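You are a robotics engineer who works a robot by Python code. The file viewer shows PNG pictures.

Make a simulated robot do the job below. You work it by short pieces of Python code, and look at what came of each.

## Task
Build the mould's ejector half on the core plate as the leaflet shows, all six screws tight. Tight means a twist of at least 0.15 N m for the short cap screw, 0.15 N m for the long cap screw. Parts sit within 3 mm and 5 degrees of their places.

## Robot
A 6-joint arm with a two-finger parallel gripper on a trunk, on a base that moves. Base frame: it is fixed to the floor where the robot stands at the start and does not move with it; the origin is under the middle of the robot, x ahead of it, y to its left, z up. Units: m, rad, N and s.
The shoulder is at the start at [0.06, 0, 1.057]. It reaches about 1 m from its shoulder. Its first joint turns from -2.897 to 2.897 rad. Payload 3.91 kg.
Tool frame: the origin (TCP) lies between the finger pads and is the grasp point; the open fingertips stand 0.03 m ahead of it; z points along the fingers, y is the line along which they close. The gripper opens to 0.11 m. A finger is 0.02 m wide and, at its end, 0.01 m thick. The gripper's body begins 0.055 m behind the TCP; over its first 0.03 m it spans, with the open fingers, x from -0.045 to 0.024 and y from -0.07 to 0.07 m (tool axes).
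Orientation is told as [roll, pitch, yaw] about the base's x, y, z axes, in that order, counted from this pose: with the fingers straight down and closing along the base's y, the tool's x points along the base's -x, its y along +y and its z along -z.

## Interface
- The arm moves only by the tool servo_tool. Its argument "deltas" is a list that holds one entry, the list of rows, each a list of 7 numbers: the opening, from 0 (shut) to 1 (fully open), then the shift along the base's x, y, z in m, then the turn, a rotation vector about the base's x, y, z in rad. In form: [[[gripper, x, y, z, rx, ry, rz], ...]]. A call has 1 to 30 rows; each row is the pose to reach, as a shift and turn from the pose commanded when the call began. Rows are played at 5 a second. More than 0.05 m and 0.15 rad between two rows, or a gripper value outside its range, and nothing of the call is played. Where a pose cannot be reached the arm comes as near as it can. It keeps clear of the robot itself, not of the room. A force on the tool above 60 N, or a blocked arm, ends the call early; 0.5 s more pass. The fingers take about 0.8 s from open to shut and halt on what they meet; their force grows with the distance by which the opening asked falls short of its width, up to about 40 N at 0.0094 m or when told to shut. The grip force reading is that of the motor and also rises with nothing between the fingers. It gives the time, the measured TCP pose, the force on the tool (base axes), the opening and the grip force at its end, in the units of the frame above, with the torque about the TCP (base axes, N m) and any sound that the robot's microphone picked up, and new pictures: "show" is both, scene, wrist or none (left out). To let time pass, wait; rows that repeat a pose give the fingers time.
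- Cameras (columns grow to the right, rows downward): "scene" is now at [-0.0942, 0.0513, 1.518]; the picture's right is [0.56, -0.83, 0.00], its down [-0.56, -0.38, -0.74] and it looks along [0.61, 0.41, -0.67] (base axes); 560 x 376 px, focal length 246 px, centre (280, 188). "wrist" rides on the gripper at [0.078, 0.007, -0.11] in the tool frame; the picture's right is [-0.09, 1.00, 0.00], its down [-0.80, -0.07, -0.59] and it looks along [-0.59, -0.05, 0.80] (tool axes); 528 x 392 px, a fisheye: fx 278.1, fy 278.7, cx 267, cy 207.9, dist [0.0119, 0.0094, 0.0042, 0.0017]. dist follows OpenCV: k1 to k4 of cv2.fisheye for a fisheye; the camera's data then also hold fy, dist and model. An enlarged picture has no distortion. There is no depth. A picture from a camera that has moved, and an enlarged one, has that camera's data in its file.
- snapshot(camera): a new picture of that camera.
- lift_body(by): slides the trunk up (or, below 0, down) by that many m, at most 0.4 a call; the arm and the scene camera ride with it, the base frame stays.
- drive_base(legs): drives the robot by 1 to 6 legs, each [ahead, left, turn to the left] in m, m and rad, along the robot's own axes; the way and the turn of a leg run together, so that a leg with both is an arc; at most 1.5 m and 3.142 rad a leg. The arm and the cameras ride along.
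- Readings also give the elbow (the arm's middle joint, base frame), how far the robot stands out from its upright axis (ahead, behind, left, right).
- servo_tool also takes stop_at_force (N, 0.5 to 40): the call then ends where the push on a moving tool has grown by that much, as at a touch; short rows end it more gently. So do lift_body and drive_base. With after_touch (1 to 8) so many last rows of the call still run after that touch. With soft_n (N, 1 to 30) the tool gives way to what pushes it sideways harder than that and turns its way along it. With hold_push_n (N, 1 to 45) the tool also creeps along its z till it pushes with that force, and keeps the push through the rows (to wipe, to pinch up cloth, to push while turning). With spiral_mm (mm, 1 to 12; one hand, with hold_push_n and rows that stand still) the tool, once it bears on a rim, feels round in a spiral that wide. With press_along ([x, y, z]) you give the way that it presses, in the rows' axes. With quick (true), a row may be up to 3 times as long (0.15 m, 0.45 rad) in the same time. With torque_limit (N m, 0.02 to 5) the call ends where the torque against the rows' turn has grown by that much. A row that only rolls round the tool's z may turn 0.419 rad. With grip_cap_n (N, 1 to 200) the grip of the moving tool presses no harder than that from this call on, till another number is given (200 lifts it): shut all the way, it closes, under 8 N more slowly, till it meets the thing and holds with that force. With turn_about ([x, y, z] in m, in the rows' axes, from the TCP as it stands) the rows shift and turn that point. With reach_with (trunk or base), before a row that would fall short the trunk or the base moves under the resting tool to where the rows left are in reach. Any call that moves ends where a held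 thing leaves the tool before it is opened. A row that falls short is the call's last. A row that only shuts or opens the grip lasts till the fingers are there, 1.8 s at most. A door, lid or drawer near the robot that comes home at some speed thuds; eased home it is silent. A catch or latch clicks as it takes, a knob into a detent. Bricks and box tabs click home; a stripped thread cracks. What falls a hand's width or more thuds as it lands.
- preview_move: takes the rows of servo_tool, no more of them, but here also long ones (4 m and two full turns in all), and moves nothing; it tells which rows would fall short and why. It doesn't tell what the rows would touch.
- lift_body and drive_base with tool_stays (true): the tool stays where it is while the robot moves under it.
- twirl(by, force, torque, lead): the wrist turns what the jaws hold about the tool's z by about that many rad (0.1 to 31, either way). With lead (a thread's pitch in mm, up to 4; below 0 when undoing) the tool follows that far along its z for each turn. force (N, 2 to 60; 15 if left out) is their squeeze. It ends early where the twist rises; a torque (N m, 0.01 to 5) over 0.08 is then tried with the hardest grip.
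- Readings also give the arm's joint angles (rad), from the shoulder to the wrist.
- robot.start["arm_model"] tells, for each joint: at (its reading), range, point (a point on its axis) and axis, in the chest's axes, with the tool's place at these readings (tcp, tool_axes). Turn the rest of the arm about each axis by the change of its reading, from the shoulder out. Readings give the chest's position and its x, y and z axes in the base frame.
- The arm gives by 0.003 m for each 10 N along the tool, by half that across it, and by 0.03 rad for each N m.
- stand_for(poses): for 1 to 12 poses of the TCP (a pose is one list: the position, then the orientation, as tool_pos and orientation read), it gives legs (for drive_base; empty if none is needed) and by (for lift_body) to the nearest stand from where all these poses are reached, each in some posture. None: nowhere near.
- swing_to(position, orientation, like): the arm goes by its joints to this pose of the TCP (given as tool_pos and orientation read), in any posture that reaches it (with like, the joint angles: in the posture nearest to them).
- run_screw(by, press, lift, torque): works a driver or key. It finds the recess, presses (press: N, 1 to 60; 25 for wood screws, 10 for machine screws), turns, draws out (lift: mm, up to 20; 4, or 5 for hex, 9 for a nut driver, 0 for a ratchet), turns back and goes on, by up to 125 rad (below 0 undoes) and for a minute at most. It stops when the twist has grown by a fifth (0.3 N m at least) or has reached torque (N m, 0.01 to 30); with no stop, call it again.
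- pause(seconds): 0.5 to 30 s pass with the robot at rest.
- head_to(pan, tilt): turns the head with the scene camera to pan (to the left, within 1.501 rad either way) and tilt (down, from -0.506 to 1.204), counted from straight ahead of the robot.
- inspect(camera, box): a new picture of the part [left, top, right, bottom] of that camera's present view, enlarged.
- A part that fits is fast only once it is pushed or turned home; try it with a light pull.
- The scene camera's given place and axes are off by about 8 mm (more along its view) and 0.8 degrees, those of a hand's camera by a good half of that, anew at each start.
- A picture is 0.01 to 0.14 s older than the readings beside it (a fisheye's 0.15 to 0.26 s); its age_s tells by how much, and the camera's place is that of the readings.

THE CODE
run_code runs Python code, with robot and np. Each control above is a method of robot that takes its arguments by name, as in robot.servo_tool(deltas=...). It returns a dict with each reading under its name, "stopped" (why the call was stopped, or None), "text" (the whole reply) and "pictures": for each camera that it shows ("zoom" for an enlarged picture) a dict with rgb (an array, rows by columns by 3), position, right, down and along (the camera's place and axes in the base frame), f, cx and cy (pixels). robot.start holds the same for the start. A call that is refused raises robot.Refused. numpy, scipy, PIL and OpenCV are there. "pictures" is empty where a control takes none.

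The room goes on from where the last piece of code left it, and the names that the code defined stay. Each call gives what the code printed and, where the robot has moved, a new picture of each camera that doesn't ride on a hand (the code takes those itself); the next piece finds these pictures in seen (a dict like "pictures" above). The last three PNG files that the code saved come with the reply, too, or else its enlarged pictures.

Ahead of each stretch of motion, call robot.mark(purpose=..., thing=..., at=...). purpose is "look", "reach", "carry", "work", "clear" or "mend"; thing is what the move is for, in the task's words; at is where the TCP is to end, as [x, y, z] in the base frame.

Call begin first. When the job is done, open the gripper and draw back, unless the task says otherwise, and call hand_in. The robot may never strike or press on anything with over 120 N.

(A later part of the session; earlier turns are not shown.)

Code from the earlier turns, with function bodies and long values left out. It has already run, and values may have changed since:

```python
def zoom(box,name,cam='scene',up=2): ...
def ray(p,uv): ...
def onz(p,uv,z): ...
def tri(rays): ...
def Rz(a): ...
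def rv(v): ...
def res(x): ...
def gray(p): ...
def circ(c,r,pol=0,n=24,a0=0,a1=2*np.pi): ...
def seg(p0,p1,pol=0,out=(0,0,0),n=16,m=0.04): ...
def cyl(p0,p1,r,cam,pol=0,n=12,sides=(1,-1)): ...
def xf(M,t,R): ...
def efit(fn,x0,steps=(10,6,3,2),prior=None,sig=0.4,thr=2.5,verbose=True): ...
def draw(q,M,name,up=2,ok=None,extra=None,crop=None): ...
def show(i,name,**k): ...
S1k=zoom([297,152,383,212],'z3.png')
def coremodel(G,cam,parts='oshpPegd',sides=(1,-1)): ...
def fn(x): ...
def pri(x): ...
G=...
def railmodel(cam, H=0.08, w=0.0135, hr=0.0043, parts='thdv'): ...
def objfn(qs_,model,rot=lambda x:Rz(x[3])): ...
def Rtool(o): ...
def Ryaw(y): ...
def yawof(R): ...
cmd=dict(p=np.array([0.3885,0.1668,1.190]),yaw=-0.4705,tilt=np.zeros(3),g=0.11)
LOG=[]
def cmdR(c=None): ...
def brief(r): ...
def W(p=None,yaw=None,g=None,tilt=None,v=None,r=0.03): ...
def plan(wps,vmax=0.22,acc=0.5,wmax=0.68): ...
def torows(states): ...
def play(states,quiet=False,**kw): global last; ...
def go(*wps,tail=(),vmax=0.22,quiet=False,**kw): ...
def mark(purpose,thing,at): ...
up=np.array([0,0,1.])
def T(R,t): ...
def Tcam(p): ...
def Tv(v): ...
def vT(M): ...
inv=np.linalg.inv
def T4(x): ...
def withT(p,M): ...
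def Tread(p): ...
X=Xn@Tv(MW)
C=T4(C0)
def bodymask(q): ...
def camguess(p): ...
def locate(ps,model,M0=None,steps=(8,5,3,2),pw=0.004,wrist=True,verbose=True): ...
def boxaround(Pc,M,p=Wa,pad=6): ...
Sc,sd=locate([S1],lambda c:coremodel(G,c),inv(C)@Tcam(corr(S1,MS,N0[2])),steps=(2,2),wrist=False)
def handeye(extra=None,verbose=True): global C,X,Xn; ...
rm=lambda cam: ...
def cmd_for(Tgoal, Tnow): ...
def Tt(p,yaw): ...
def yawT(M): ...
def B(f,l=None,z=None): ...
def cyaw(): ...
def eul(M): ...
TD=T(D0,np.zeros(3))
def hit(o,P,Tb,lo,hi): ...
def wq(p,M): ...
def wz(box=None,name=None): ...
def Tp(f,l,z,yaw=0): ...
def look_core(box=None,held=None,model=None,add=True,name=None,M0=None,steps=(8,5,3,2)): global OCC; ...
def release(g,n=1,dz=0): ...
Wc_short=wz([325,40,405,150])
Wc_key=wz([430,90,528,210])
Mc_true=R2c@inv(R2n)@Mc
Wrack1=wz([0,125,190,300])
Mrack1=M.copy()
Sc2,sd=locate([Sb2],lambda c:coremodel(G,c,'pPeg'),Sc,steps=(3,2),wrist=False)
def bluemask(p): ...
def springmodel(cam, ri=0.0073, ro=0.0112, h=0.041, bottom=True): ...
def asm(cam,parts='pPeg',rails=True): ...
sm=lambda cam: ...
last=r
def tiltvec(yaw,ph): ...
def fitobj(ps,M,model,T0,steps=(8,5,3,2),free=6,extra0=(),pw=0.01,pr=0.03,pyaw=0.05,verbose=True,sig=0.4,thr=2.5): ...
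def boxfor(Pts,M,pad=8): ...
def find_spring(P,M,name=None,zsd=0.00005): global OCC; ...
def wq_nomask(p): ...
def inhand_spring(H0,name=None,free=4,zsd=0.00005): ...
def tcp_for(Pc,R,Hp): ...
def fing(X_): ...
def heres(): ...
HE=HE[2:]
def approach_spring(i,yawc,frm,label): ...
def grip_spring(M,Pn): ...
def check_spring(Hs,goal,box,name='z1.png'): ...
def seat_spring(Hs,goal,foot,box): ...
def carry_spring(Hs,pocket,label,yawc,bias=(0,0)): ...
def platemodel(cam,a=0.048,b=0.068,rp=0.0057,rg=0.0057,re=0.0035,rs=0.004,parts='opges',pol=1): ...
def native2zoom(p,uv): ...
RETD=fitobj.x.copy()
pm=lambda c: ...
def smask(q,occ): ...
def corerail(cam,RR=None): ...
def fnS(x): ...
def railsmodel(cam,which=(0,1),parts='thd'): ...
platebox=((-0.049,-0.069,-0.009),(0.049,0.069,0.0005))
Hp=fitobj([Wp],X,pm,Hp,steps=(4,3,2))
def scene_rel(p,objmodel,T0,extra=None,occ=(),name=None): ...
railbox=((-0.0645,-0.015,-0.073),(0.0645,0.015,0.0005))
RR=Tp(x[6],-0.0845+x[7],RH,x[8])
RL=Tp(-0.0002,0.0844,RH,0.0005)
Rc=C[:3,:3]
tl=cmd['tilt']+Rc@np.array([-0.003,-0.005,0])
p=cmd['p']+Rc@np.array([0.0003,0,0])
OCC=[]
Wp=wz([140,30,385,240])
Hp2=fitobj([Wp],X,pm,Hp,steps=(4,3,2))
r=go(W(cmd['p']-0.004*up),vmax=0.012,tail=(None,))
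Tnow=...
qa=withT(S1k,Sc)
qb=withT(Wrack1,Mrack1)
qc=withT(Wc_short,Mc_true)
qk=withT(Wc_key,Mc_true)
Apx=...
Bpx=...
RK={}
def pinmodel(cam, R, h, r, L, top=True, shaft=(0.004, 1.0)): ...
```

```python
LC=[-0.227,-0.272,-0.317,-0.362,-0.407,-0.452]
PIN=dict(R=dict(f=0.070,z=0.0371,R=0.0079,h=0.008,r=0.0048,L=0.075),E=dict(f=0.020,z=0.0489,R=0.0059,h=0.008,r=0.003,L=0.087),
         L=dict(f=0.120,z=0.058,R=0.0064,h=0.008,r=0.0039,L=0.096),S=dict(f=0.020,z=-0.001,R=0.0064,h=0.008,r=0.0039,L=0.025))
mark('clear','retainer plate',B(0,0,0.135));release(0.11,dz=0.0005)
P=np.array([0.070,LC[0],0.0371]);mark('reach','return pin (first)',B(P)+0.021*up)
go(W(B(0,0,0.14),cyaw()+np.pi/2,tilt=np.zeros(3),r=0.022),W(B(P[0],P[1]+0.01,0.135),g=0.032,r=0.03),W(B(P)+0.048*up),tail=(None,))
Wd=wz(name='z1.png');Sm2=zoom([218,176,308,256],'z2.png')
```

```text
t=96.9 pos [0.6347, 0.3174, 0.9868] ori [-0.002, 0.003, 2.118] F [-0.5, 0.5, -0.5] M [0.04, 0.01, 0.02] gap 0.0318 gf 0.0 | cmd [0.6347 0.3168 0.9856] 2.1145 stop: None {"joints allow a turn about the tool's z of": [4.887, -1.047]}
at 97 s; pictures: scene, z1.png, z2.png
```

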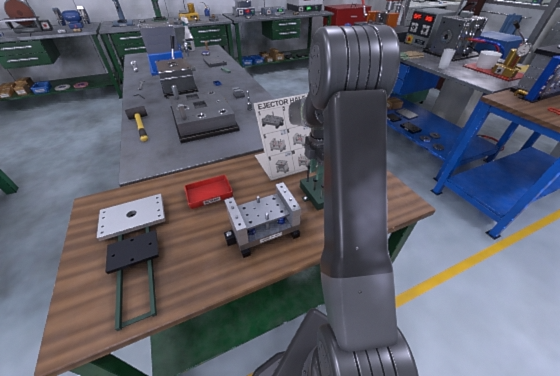

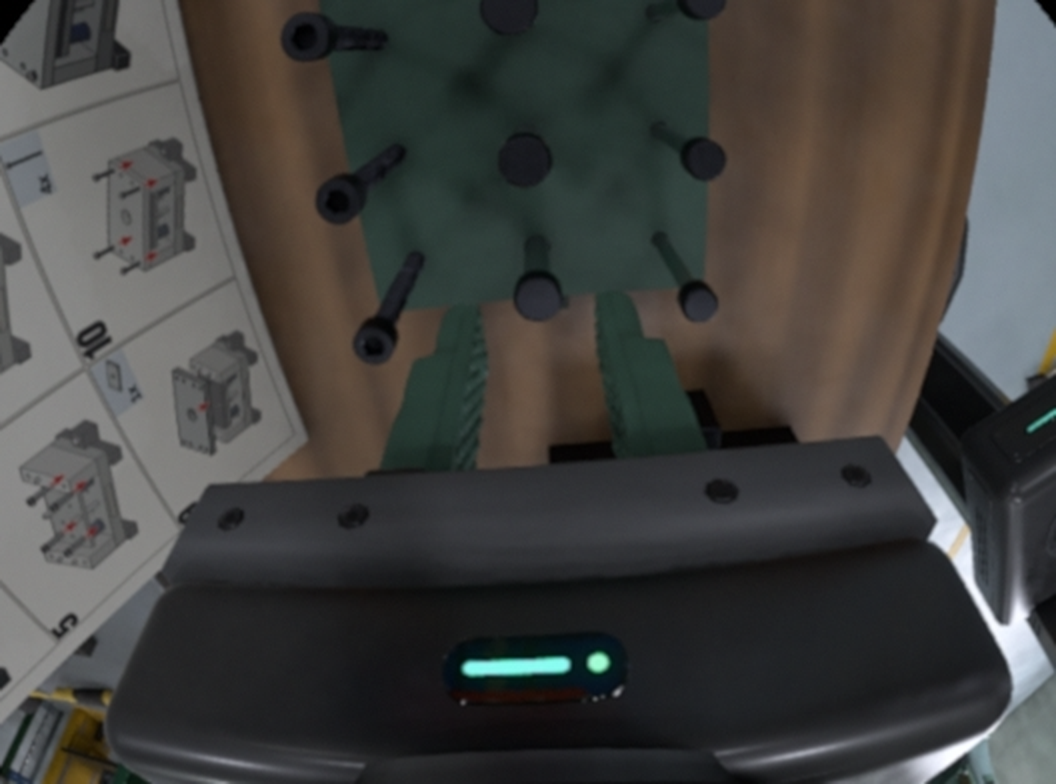

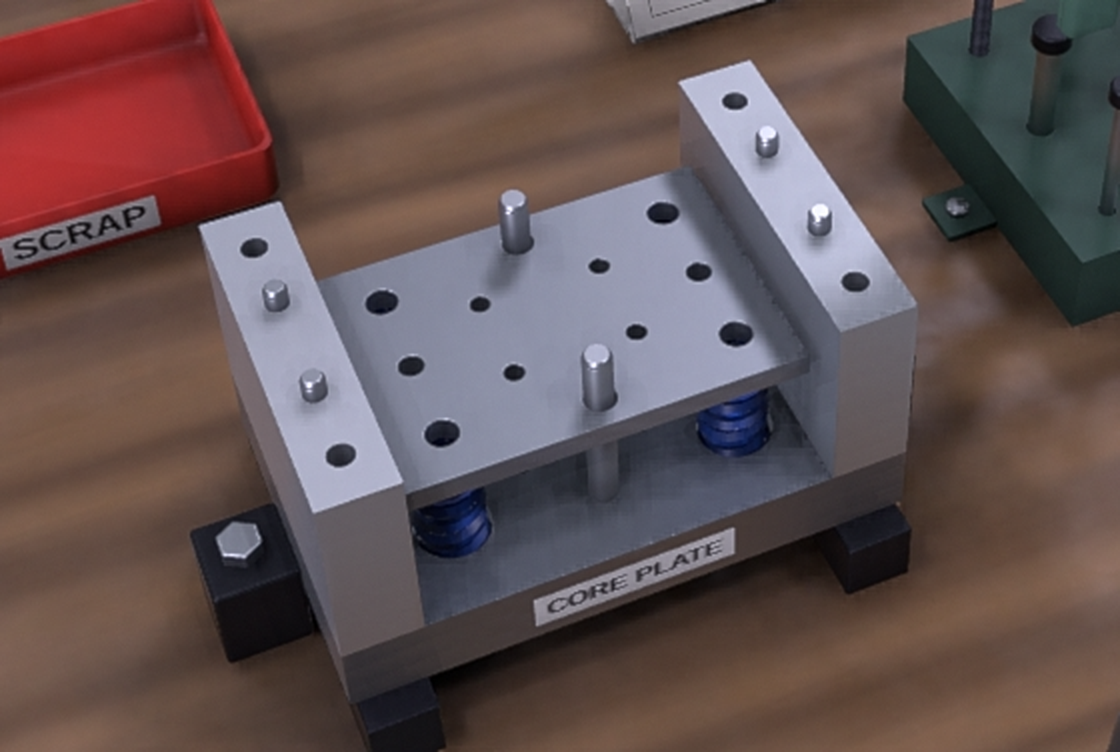

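```python
gray(Sm2);RP=scene_rel(Sm2,lambda c:platemodel(c,*RETD,parts='opes'),Tp(0,0,0.046));print('retainer',eul(RP))
def headmodel(cam,k,L=0.0,bottom=True):
    d=PIN[k];R,h,r=d['R'],d['h'],d['r'];a=np.arctan2(cam[1],cam[0])
    o=[cyl((0,0,-0.001),(0,0,-h+0.0005),R,cam,0,4),circ((0,0,-0.0004),R-0.0002,0,14,a+np.pi-1.35,a+np.pi+1.35)]
    if bottom:o.append(circ((0,0,-h+0.0002),R-0.0001,0,12,a-1.3,a+1.3))
    if L>0:o.append(cyl((0,0,-h-0.018),(0,0,-h-L),r,cam,0,12))
    return np.vstack(o)
def find_pin(k,P,M,name='z1.png'):
    global OCC
    OCC=[];L={'R':0.04,'E':0.05,'L':0.06,'S':0}[k]
    ws=wz(boxfor(xf(headmodel(M[:3,3]-P,k,L),P,np.eye(3)),M,22))
    S=fitobj([ws],M,lambda c:headmodel(c,k,L),T(np.eye(3),P),steps=(24,14,8,4,3),pw=np.array([0.004,0.004,0.0002]),pr=0.01,pyaw=1e-4,sig=0.8,thr=1.0)
    if name:show(0,name)
    print('  pin',eul(S),'vs expected',(S[:3,3]-P).round(4));return S
M=camguess(Wd);S=find_pin('R',P,M)
```

```text
fit n=552/588 inl=523 med=0.19px
retainer [ 0.0009 -0.0007  0.0454  0.0022  0.0006  0.0016]
  fit n=58/58 inl=32 med=0.72px
  pin [ 0.0704 -0.227   0.0374 -0.0273  0.0003 -0.    ] vs expected [ 0.0004 -0.      0.0003]
at 97 s; pictures: z1.png
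```

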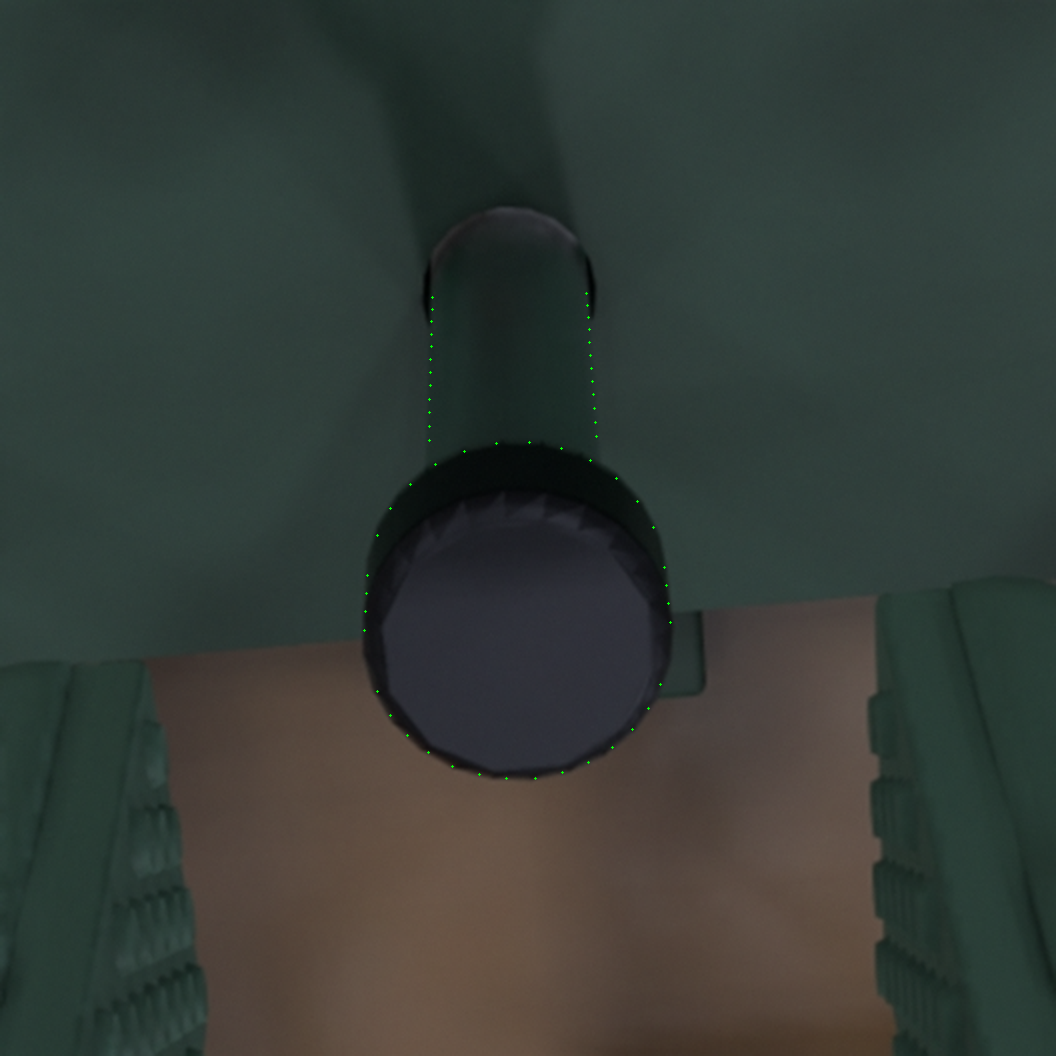

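```python
def grip_pin(k,S,M,sq=0.007,dz=0.021):
    d=PIN[k];Tnow=M@inv(X);p,yw,tl=cmd_for(Tt(S[:3,3]+dz*up,cmd['yaw']-cyaw()),Tnow)
    go(W(p+0.014*up),W(p,g=2*d['R']+0.009),tail=(max(2*d['R']-sq,0),)*2,vmax=0.08)
    assert abs(last['finger_gap']-2*d['R'])<0.0016,last['finger_gap']
    Mg=camguess(wz());H0=X@inv(Mg)@T(np.eye(3),S[:3,3]);return H0
def inhand_head(k,H0,name='z2.png',zsd=0.0004):
    ws=wq_nomask(wz(boxfor(xf(headmodel((inv(H0)@X)[:3,3],k),H0[:3,3],H0[:3,:3]),X,22)))
    def mdl(cam):
        m=headmodel(cam,k);return np.vstack([m[10:20],m[24:32]])
    H=fitobj([ws],X,mdl,H0,free=4,steps=(24,14,8,4,3),pw=np.array([0.002,0.002,zsd]),pyaw=1e-4,sig=1.0,thr=1.0)
    if name:show(0,name)
    print('  head in tool',H[:3,3],'from',H0[:3,3]);return H
H0=grip_pin('R',S,M);Hh=inhand_head('R',H0)
hole=np.array([0.03,0.05,0.046])
mark('carry','return pin (first)',B(hole+(0.008+0.021)*up))
c0=cmd['p'].copy();zc=0.2
go(W(c0+0.05*up,v=0.08,r=0.01),W(np.r_[c0[:2],B(0,0,zc)[2]],r=0.04),W(B(hole[0],hole[1],zc),r=0.025),W(B(hole[0],hole[1],0.046+0.012+0.083+0.021)),tail=(None,))
Wd=wz([215,40,325,200],'z1.png');Sm2=zoom([218,166,308,246],'z3.png')
```

```text
t=98.9 pos [0.635, 0.3154, 0.958] ori [-0.002, 0.005, 2.118] F [-0.1, 0.6, 0.1] M [-0.04, 0.0, 0.01] gap 0.0149 gf 23.8 | cmd [0.6353 0.3165 0.9581] 2.1145 stop: None {'mean force': [-0.15, 0.31, 0.1], "joints allow a turn about the tool's z of": [4.887, -1.047]}
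  fit n=18/18 inl=11 med=0.65px
  head in tool [-0.0006 -0.0001  0.0203] from [-0.0007 -0.0002  0.0198]
t=103.1 pos [0.4559, 0.5344, 1.063] ori [-0.002, 0.005, 2.118] F [-0.6, 0.9, -1.3] M [-0.02, 0.01, 0.0] gap 0.0149 gf 24.3 | cmd [0.4572 0.5331 1.0625] 2.1145 stop: None {"joints allow a turn about the tool's z of": [4.189, -1.571]}
at 103 s; pictures: scene, z2.png, z1.png, z3.png
```

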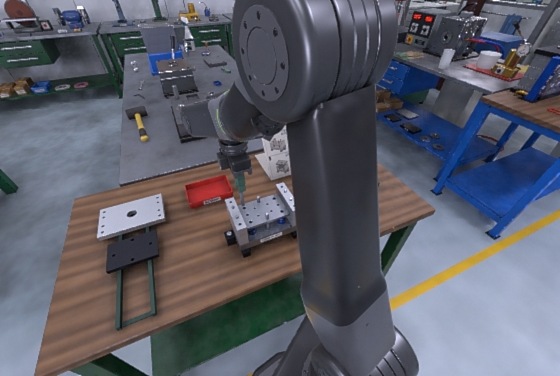

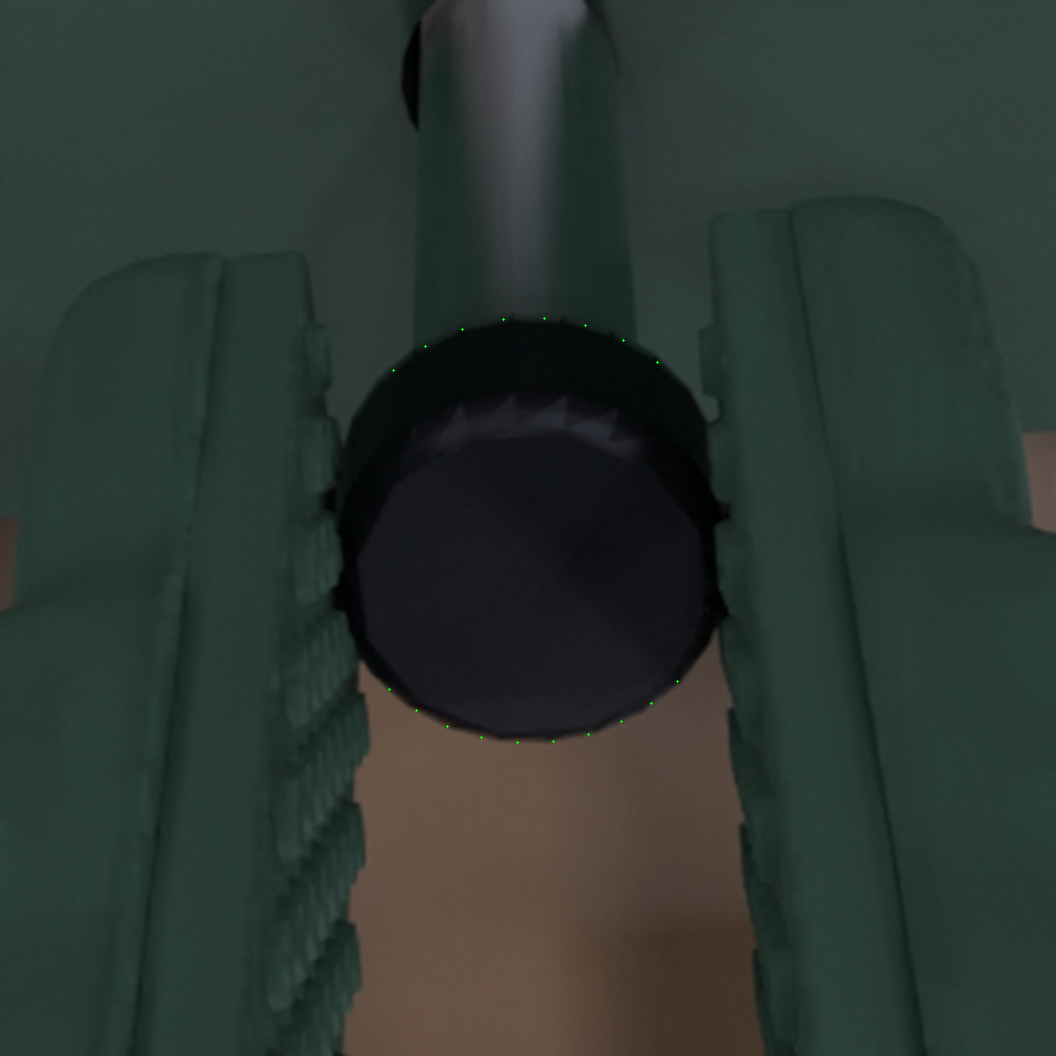

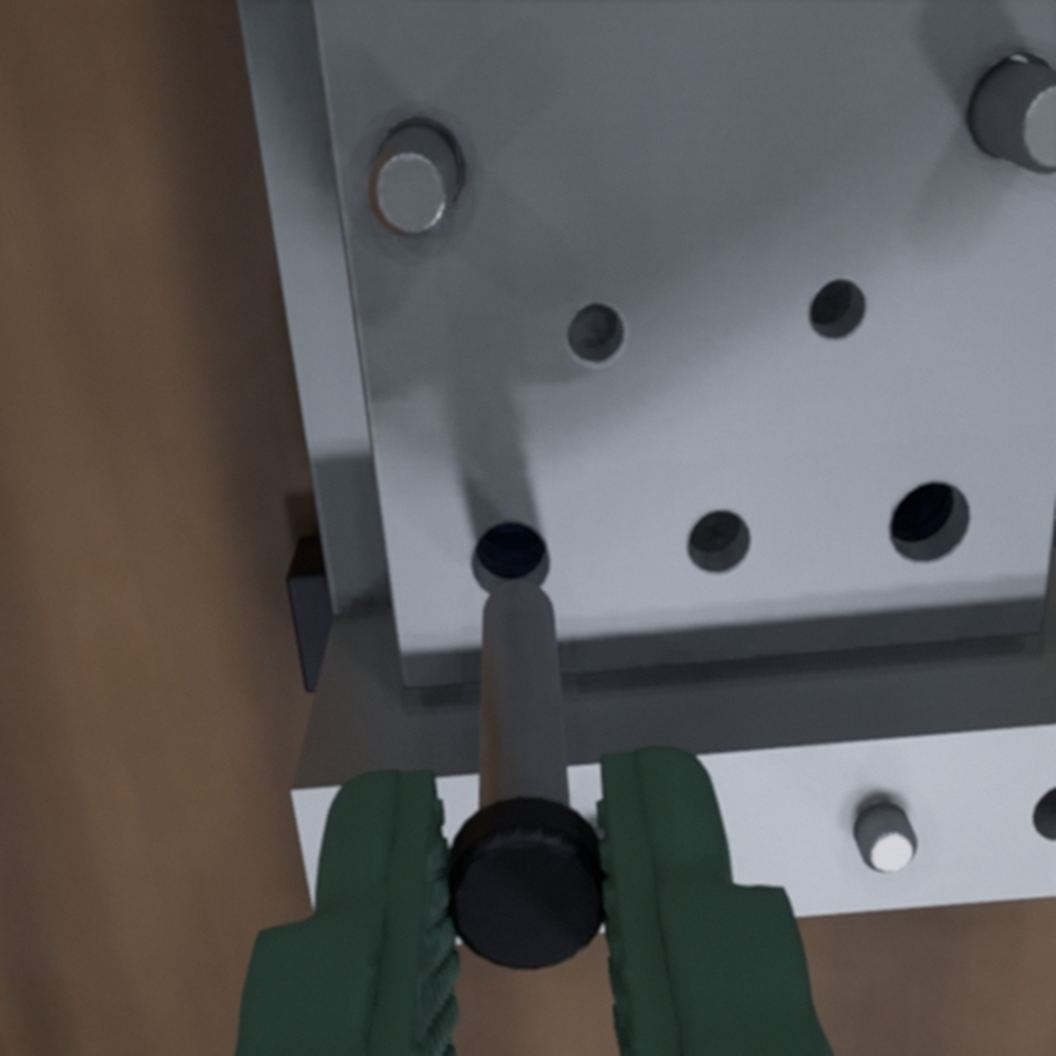

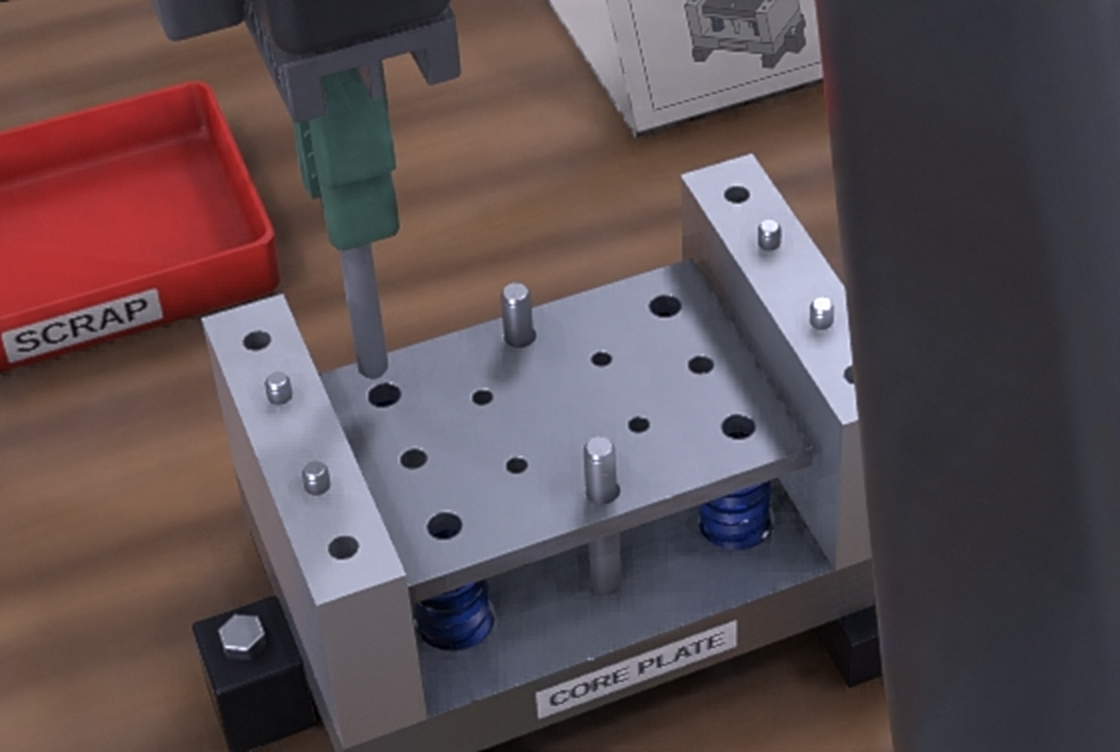

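```python
def shaftmodel(cam,k,L,r=None,z0=0.016,tip=True):
    d=PIN[k];r=r or d['r'];a=np.arctan2(cam[1],cam[0])
    o=[cyl((0,0,-d['h']-min(z0,0.6*L)),(0,0,-d['h']-L+0.002),r,cam,0,14)]
    if tip:o.append(circ((0,0,-d['h']-L),r,0,12,a-1.2,a+1.2))
    return np.vstack(o)
def retmodel(cam,RP_=None,parts='opes'):
    P_=RP if RP_ is None else RP_
    return xf(platemodel(cam,*RETD,parts=parts),P_[:3,3],P_[:3,:3])
def coreedges(cam): return np.vstack([seg((s*0.063,-0.068,0),(s*0.063,0.068,0),0,(s,0,0),16) for s in (1,-1)])
FIX=[(RR,)+railbox,(RL,)+railbox,(Tp(0,0,0.0455),)+platebox]+[(Tp(s*0.037,0,0.068),(-0.0055,-0.0055,-0.022),(0.0055,0.0055,0)) for s in (1,-1)]
pinbox=lambda k:((-0.006,-0.006,-0.008-PIN[k]['L']),(0.006,0.006,0))
Wbig=wz([180,0,400,200]);Wtip=wz([235,100,300,195]);Stip=zoom([228,170,272,215],'t.png');gray(Stip);gray(Sm2)
Mw0=camguess(Wbig);Hh0=Hh.copy()
def fnJ(x):
    Mw=Mw0@Tv(x[:6]);Ms=Sc2@Tv(x[6:12]);Rp=Tp(x[12],x[13],x[14],x[15]);Pn=Mw@inv(X)@Hh0@Tv(np.r_[x[16:21],0]);L,r=x[21],x[22]
    global OCC
    OCC=FIX+[(Pn,)+pinbox('R')];q1=wq(Wbig,Mw);q2=smask(withT(Sm2,Ms),OCC)
    cw=(inv(Pn)@Mw)[:3,3];cs=(inv(Pn)@Ms)[:3,3];hm=headmodel(cw,'R')
    return [(q1,np.vstack([retmodel(Mw[:3,3],Rp),railsmodel(Mw[:3,3],parts='th'),coreedges(0)])),(q2,np.vstack([retmodel(Ms[:3,3],Rp),railsmodel(Ms[:3,3],parts='thv'),coreedges(0),coremodel(G,Ms[:3,3],'g')])),
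            (withT(Wtip,Mw),xf(np.vstack([shaftmodel(cw,'R',L,r),hm[10:20],hm[24:32]]),Pn[:3,3],Pn[:3,:3])),(withT(Stip,Ms),xf(shaftmodel(cs,'R',L,r,z0=0.008),Pn[:3,3],Pn[:3,:3]))]
x0=np.r_[np.zeros(12),0,0,0.0458,0,np.zeros(5),0.066,0.0048]
x=efit(fnJ,x0,steps=(16,10,6,3,2),prior=lambda x:np.r_[x[:3]/0.002,x[3:6]/0.003,x[6:9]/0.001,x[9:12]/0.003,x[16:18]/0.001,x[18]/0.0006,x[19:21]/0.03],thr=1.5)
print(x);print(efit.sd)
show(2,'z1.png');show(3,'z2.png');show(0,'z3.png')
Mw=Mw0@Tv(x[:6]);Pn=Mw@inv(X)@Hh0@Tv(np.r_[x[16:21],0]);print('pin',eul(Pn),'tip',(Pn@[0,0,-0.008-x[21],1])[:3],'tool',eul(Mw@inv(X)@TD))
```

```text
fit n=877/1274 inl=823 med=0.23px
[ 0.0005 -0.0005 -0.0001 -0.0028  0.0011  0.0018 -0.0011 -0.0002 -0.0002 -0.0008  0.0011 -0.0008 -0.0002 -0.0003  0.0466 -0.0005 -0.     -0.0002
  0.0001 -0.0009 -0.0019  0.0724  0.005 ]
[0.0003 0.0003 0.0001 0.0012 0.0011 0.0006 0.0005 0.0004 0.0002 0.0006 0.0006 0.0004 0.     0.     0.0001 0.0006 0.     0.0001 0.0002 0.0017 0.0005
 0.0002 0.    ]
pin [ 0.0291  0.0522  0.1426  0.0013 -0.0006  0.    ] tip [0.0292 0.0523 0.0622] tool [0.0291 0.0519 0.1627 0.0002 0.0027 1.574 ]
at 103 s; pictures: z1.png, z2.png, z3.png
```

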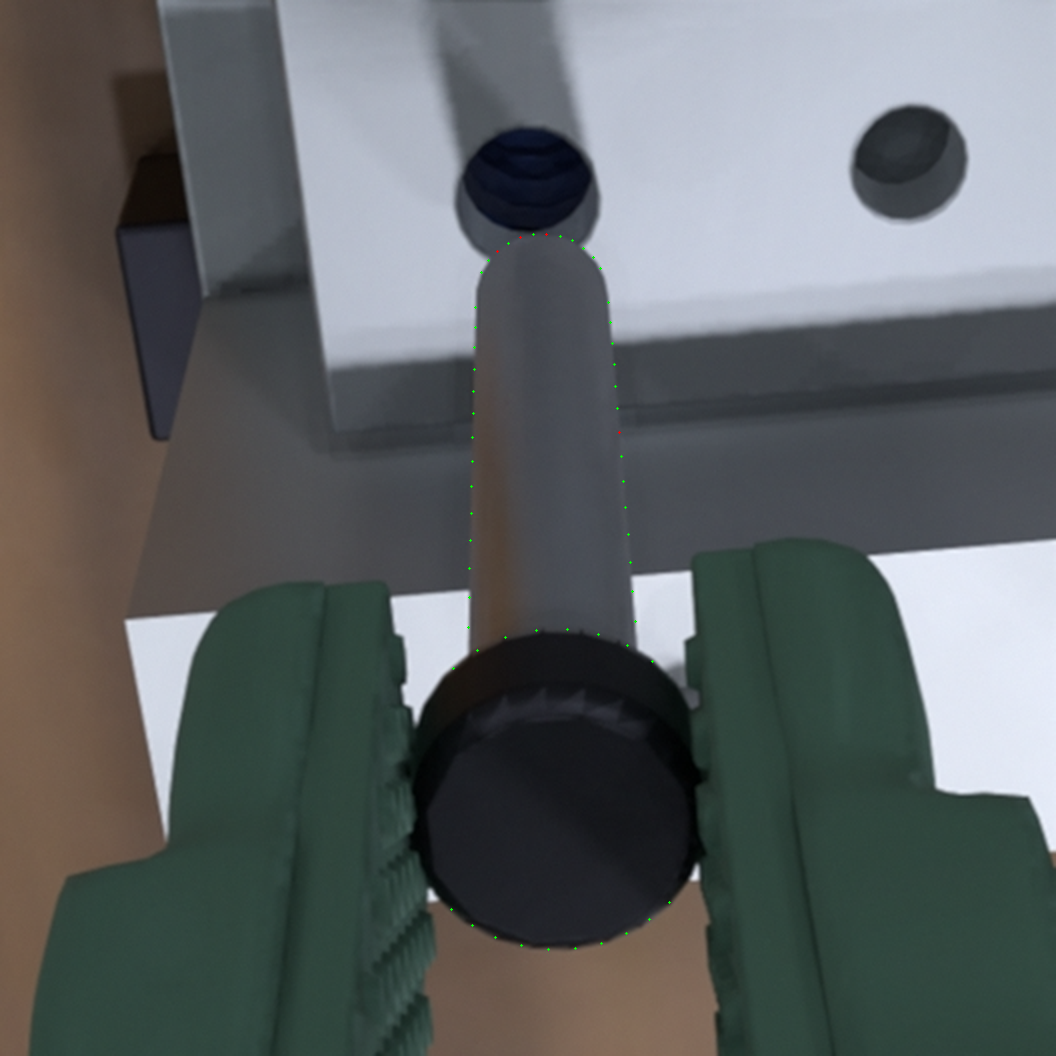

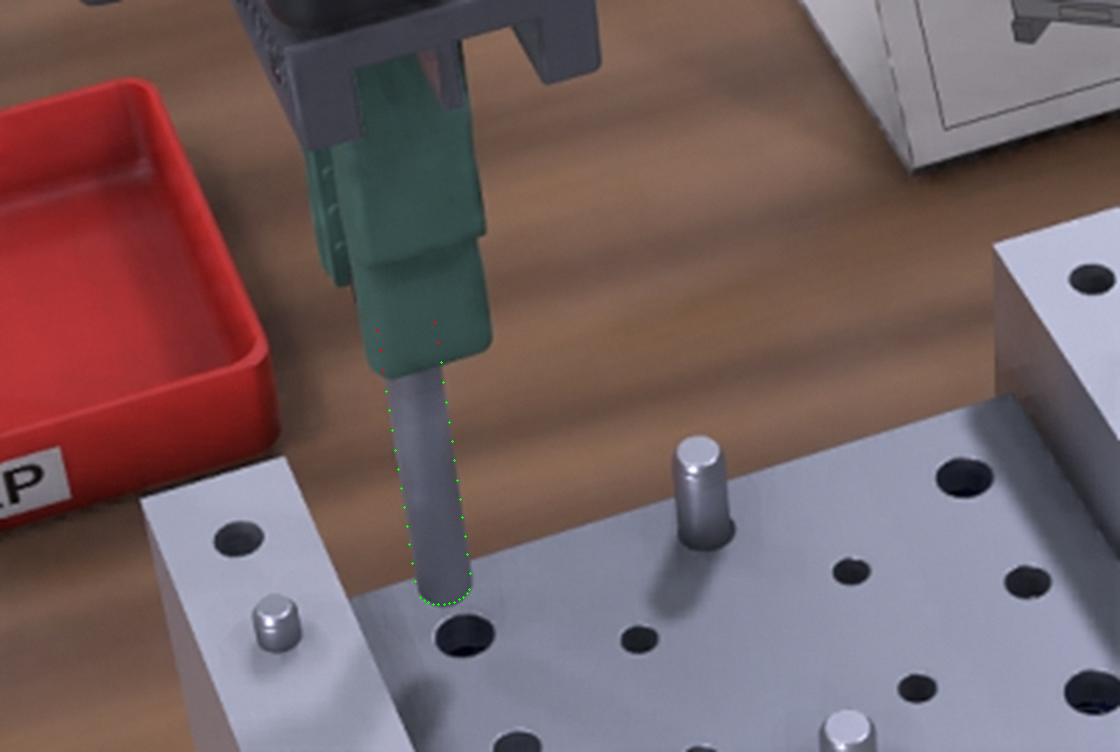

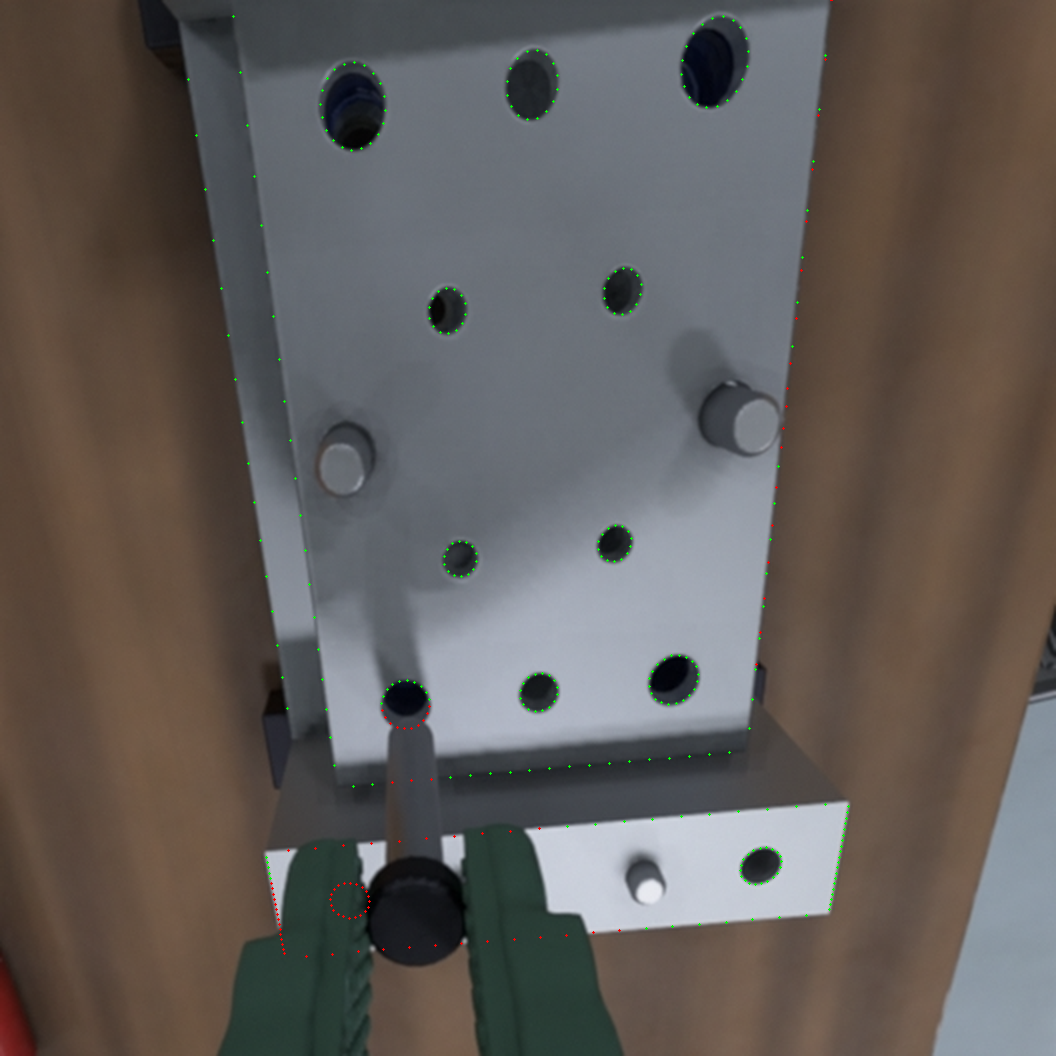

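```python
RP=Tp(x[12],x[13],x[14],x[15]);PIN['R'].update(L=0.0724,r=0.005);Hpin=Hh0@Tv(np.r_[x[16:21],0]);ZR=0.0465
HE.append((Wbig,Mw,np.r_[np.ones(3)*0.0003,np.ones(3)*0.001]))
def tipof(Tn,H,k): return (Tn@H@[0,0,-PIN[k]['h']-PIN[k]['L'],1])[:3]
def stackmodel(cam): return np.vstack([retmodel(cam),railsmodel(cam,parts='th'),coreedges(0)])
def aim(Tn,H,k,hole,ztip,level=True):
    # commanded pose that stands the pin plumb with its tip at hole, height ztip
    P_=Tn@H;ax=P_[:3,2];dR=rv(np.cross(ax,up)) if level else np.eye(3)
    Tg=T(dR@Tn[:3,:3],np.zeros(3));Tg[:3,3]=np.r_[hole[:2],ztip]-tipof(Tg,H,k)
    return cmd_for(Tg,Tn)
def pin_look(H,k,hole,box,name=None,add=True,model=None):
    M,Tn=look_core(box,(H,pinbox(k)),model=model or stackmodel,steps=(10,6,3,2),name=name,add=add)
    t=tipof(Tn,H,k);print('  tip off',((t-hole)*1e3).round(2),'lean',(Tn@H)[:2,2].round(4));return Tn,t
hole=np.array([0.0299,0.0498,ZR])
p,yw,tl=aim(Mw@inv(X),Hpin,'R',hole,ZR+0.0045,level=False)
go(W(p),vmax=0.04,tail=(None,))
Tn,t=pin_look(Hpin,'R',hole,[180,0,400,200])
```

```text
t=103.9 pos [0.4588, 0.5316, 1.0515] ori [-0.002, 0.005, 2.118] F [-0.5, 0.1, -0.1] M [0.03, -0.02, -0.01] gap 0.0149 gf 23.9 | cmd [0.4591 0.5314 1.0513] 2.1145 stop: None {"joints allow a turn about the tool's z of": [4.363, -1.571]}
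  fit n=283/520 inl=265 med=0.29px
  tool in core [0.0307 0.0491 0.1522 0.002  0.0042 1.5742] sd 0.00029 vs readings [0.0002 0.0011 0.0014]
  tip off [ 0.74 -0.44  5.19] lean [0.0013 0.0003]
at 104 s; pictures: scene, 253_zoom.png
```

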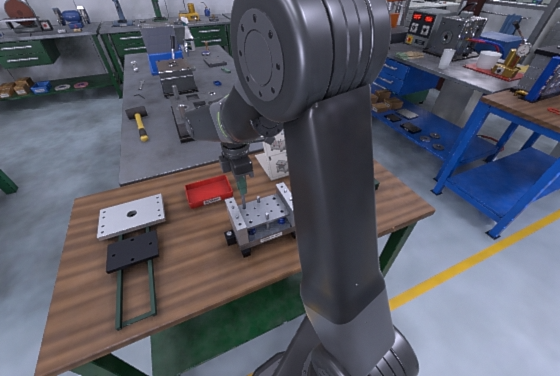

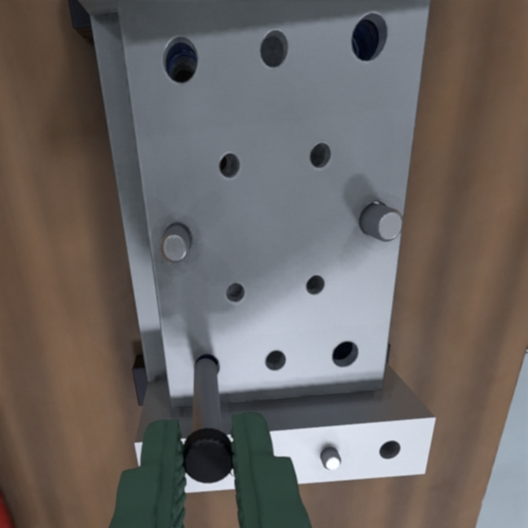

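```python
def insert(Tn,t,hole,zfinal,guard=5,gain=0.7):
    d=C[:3,:3]@np.r_[(hole-t)[:2]*gain,0];dz=Tn[2,3]-zfinal;p=cmd['p']+d
    return go(W(p-0.002*up,r=0),W(p-dz*up),vmax=0.0245,stop_at_force=guard)
r=insert(Tn,t,hole,ZR+0.0312)
Wd=wz([200,60,350,230],'z1.png');print(inv(C)@np.r_[r['tool_pos'],1])
```

```text
STOPPED clock: 107.9
tool_pos: [0.4586, 0.5324, 0.9797]
orientation: [-0.002, 0.005, 2.118]
contact_force: [-0.7, 1.9, -0.9]
moment: [0.07, 0.01, -0.01]
finger_gap: 0.0149
finger_force: 23.9
joint angles: [-1.239, 0.628, 0.0, 1.56, -0.005, 0.953, -1.346]
elbow: [0.2215, 0.3971, 1.4328]
joints allow a turn about the tool's z of: [4.363, -1.571]
trunk travel left (down, up): [-0.472, 0.068]
robot x, y, heading: [0.0175, 0.2721, -0.472]
stands out: [0.366, 0.28, 0.507, 0.28]
chest position: [0.0169, 0.2735, 1.057]
chest axes: [[0.8919, -0.4521, 0.0001], [0.4521, 0.8919, -0.0017], [0.0007, 0.0015, 1.0]]
head pan, tilt: [0.593, 0.735]
stopped in row 16: the force on the tool changed by as much as was asked; the commanded pose now lies on the row's line, as far along as the tool got
t=107.9 pos [0.4586, 0.5324, 0.9797] ori [-0.002, 0.005, 2.118] F [-0.7, 1.9, -0.9] M [0.07, 0.01, -0.01] gap 0.0149 gf 23.9 | cmd [0.4586 0.5324 0.9797] 2.118 stop: stopped in row 16: the force on the tool changed by as much as was asked; the commanded pose now lies on the row's line, as far along as the tool got {"joints allow a turn about the tool's z of": [4.363, -1.571], 'stopped in row 16': "the force on the tool changed by as much as was asked; the commanded pose now lies on the row's line, as far along as the tool got"}
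[0.0308 0.0487 0.0792 1.    ]
at 108 s; pictures: scene, z1.png
```

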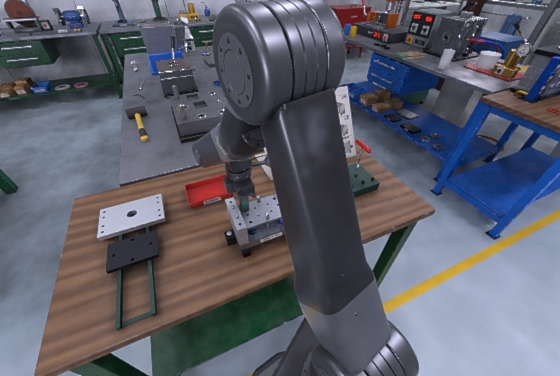

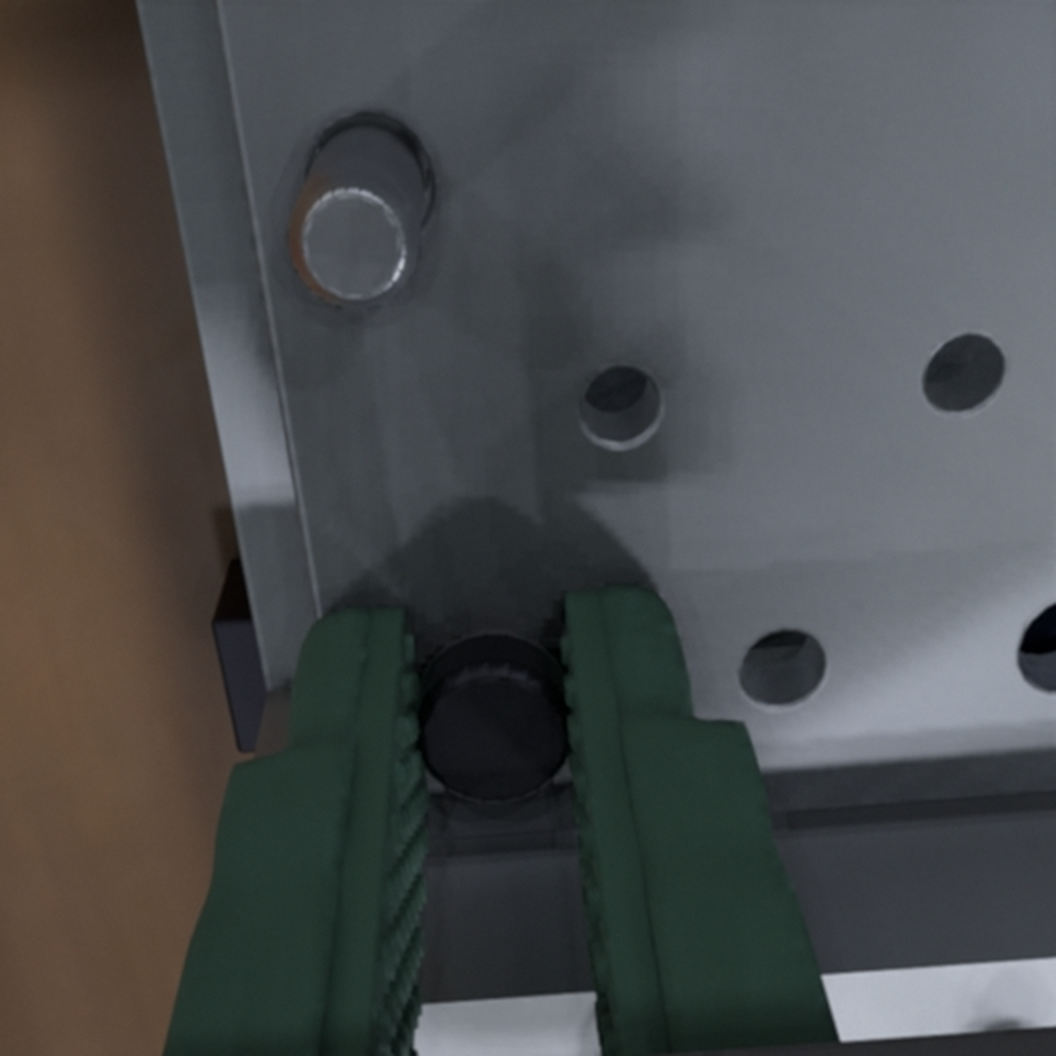

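```python
M,Tn=look_core([180,0,440,230],(Hpin,pinbox('R')),model=stackmodel,add=False)
def brief(r):
    print('t=%.1f pos'%r['clock'],r['tool_pos'],'ori',r['orientation'],'F',r['contact_force'],'M',r['moment'],'gap',r['finger_gap'],'gf',r['finger_force'],'| cmd',cmd['p'],round(cmd['yaw'],4),'stop:',(r['stopped'] or '')[:70],{k:v for k,v in r.items() if k not in robot.start and not k.startswith(('joints allow','stopped'))})
def play(states,quiet=False,**kw):
    global last
    while len(states):
        k=len(states) if len(states)<=30 else int(np.ceil(len(states)/np.ceil(len(states)/30)))
        ch,states=states[:k],states[k:];p_before=cmd['p'].copy()
        r=robot.servo_tool(deltas=[torows(ch)],**kw);last=r;s=ch[-1]
        cmd.update(p=s[:3].copy(),yaw=float(s[3]),tilt=s[4:7].copy(),g=float(s[7]))
        if r['stopped']:
            path=np.array([p_before]+[c[:3] for c in ch]);tt=np.linspace(0,len(ch),50*len(ch)+1)
            dense=np.stack([np.interp(tt,np.arange(len(path)),path[:,j]) for j in range(3)],1);i=np.argmin(np.linalg.norm(dense-r['tool_pos'],axis=1))
            cmd['p']=dense[i];s=ch[min(int(tt[i]),len(ch)-1)];cmd.update(yaw=float(s[3]),tilt=s[4:7].copy(),g=float(s[7]));print('STOPPED',r['stopped']);break
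    LOG.append((dict(cmd),{k:v for k,v in r.items() if k not in('pictures',)}))
    if not quiet or r['stopped']:brief(r)
    return r
def goto_pin(k,i,label,prev,g_rel,yawc=np.pi/2,zclear=0.135):
    c0=(inv(C)@np.r_[cmd['p'],1])[:3];d=PIN[k]
    mark('clear',prev,B(c0[0],c0[1],zclear));release(g_rel)
    P=np.array([d['f'],LC[i],d['z']]);mark('reach',label,B(P)+0.021*up)
    go(W(B(c0[0],c0[1],zclear+0.003),tilt=np.zeros(3),r=0.022),W(B(P[0],P[1]+0.008,zclear),cyaw()+yawc,2*d['R']+0.016,r=0.025),W(B(P)+0.048*up),tail=(None,))
    M=camguess(wz());return find_pin(k,P,M),M
def inhand_pin(k,H0,name='z2.png',Mw=None):
    # head and shaft in the wrist picture, with the length known
    d=PIN[k];cam=(inv(H0)@X)[:3,3]
    def mdl(cam):
        hm=headmodel(cam,k);return np.vstack([shaftmodel(cam,k,d['L']),hm[10:20],hm[24:32]])
    ws=wq_nomask(wz(boxfor(xf(mdl(cam),H0[:3,3],H0[:3,:3]),X,12)))
    H=fitobj([ws],X,mdl,H0,steps=(16,10,6,3,2),pw=np.array([0.001,0.001,0.00005]),pr=0.03,pyaw=1e-4,sig=0.8,thr=1.5)
    if name:show(0,name)
    print('  in hand: head',H[:3,3],'lean',H[:2,2].round(4));return H
def carry_pin(k,H,hole,label,yawc=np.pi/2,lift=0.05,clear=0.095,gap=0.0075):
    d=PIN[k];ln=H[2,3]+d['h']+d['L'];yw=cyaw()+yawc;R=Ryaw(yw);off=R@np.r_[H[:2,3],0]
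    mark('carry',label,B(hole+(0.033)*up));c0=cmd['p'].copy();zc=clear+ln
    go(W(c0+lift*up,v=0.08,r=0.01),W(np.r_[c0[:2],B(0,0,zc)[2]],r=0.04),W(B(hole[0],hole[1],zc)-off,yw,r=0.02),W(B(hole[0],hole[1],hole[2]+gap+ln)-off),tail=(None,))
def holeof(f,l): return np.r_[((RP@[f,l,0,1])[:2]+[f,l])/2,ZR]
handeye(fing)
S,M=goto_pin('R',1,'return pin (second)','return pin (first)',0.026)
assert np.linalg.norm(S[:2,3]-[0.07,LC[1]])<0.003
H0=grip_pin('R',S,M);Hh=inhand_head('R',H0)
hole=holeof(-0.03,0.05);carry_pin('R',Hh,hole,'return pin (second)')
Hpin=inhand_pin('R',Hh);Tn,t=pin_look(Hpin,'R',hole,[130,0,350,200],name='z1.png')
```

```text
fit n=193/520 inl=160 med=0.44px
  tool in core [0.0305 0.0487 0.0778 0.0037 0.0045 1.5743] sd 0.00019 vs readings [ 0.0006 -0.0006 -0.0013]
C [0.4575 0.4748 0.9004 0.5438] [0.0002 0.0002 0.0005 0.0013] 
X [ 0.076   0.0046 -0.1148 -0.4871 -0.5271  1.603 ] [0.0002 0.0004 0.0004 0.0004 0.0009 0.0011] rms 1.0434652761993728
t=112.9 pos [0.6582, 0.2754, 0.9847] ori [0.002, 0.008, 2.11] F [0.3, 0.3, -0.1] M [0.04, -0.01, 0.02] gap 0.0317 gf 0.1 | cmd [0.6581 0.2783 0.9855] 2.1146 stop:  {}
  fit n=58/58 inl=40 med=0.49px
  pin [ 0.0695 -0.2718  0.0373  0.0011 -0.0016 -0.    ] vs expected [-0.0005  0.0002  0.0002]
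t=115.3 pos [0.6567, 0.2788, 0.9593] ori [-0.001, 0.004, 2.109] F [0.1, -0.1, -0.4] M [0.03, -0.05, 0.02] gap 0.0149 gf 23.7 | cmd [0.6576 0.2812 0.9599] 2.1146 stop:  {'mean force': [-0.09, 0.15, -0.02]}
  fit n=18/18 inl=6 med=0.94px
  head in tool [0.002  0.     0.0214] from [0.0017 0.0003 0.0209]
t=119.7 pos [0.4056, 0.5012, 1.0553] ori [0.001, 0.004, 2.109] F [0.1, 0.3, -0.5] M [0.04, 0.04, -0.04] gap 0.0149 gf 24.3 | cmd [0.405  0.5036 1.0562] 2.1146 stop:  {}
  fit n=52/58 inl=48 med=0.23px
  in hand: head [0.0019 0.     0.0214] lean [0.0047 0.0011]
  fit n=267/520 inl=249 med=0.24px
  tool in core [-0.0306  0.0519  0.1546 -0.0013  0.006   1.5658] sd 0.00025 vs readings [-0.0002  0.0016 -0.0001]
  tip off [-0.3  -0.1   6.27] lean [-0.0024  0.0014]
at 120 s; pictures: scene, z2.png, z1.png
```

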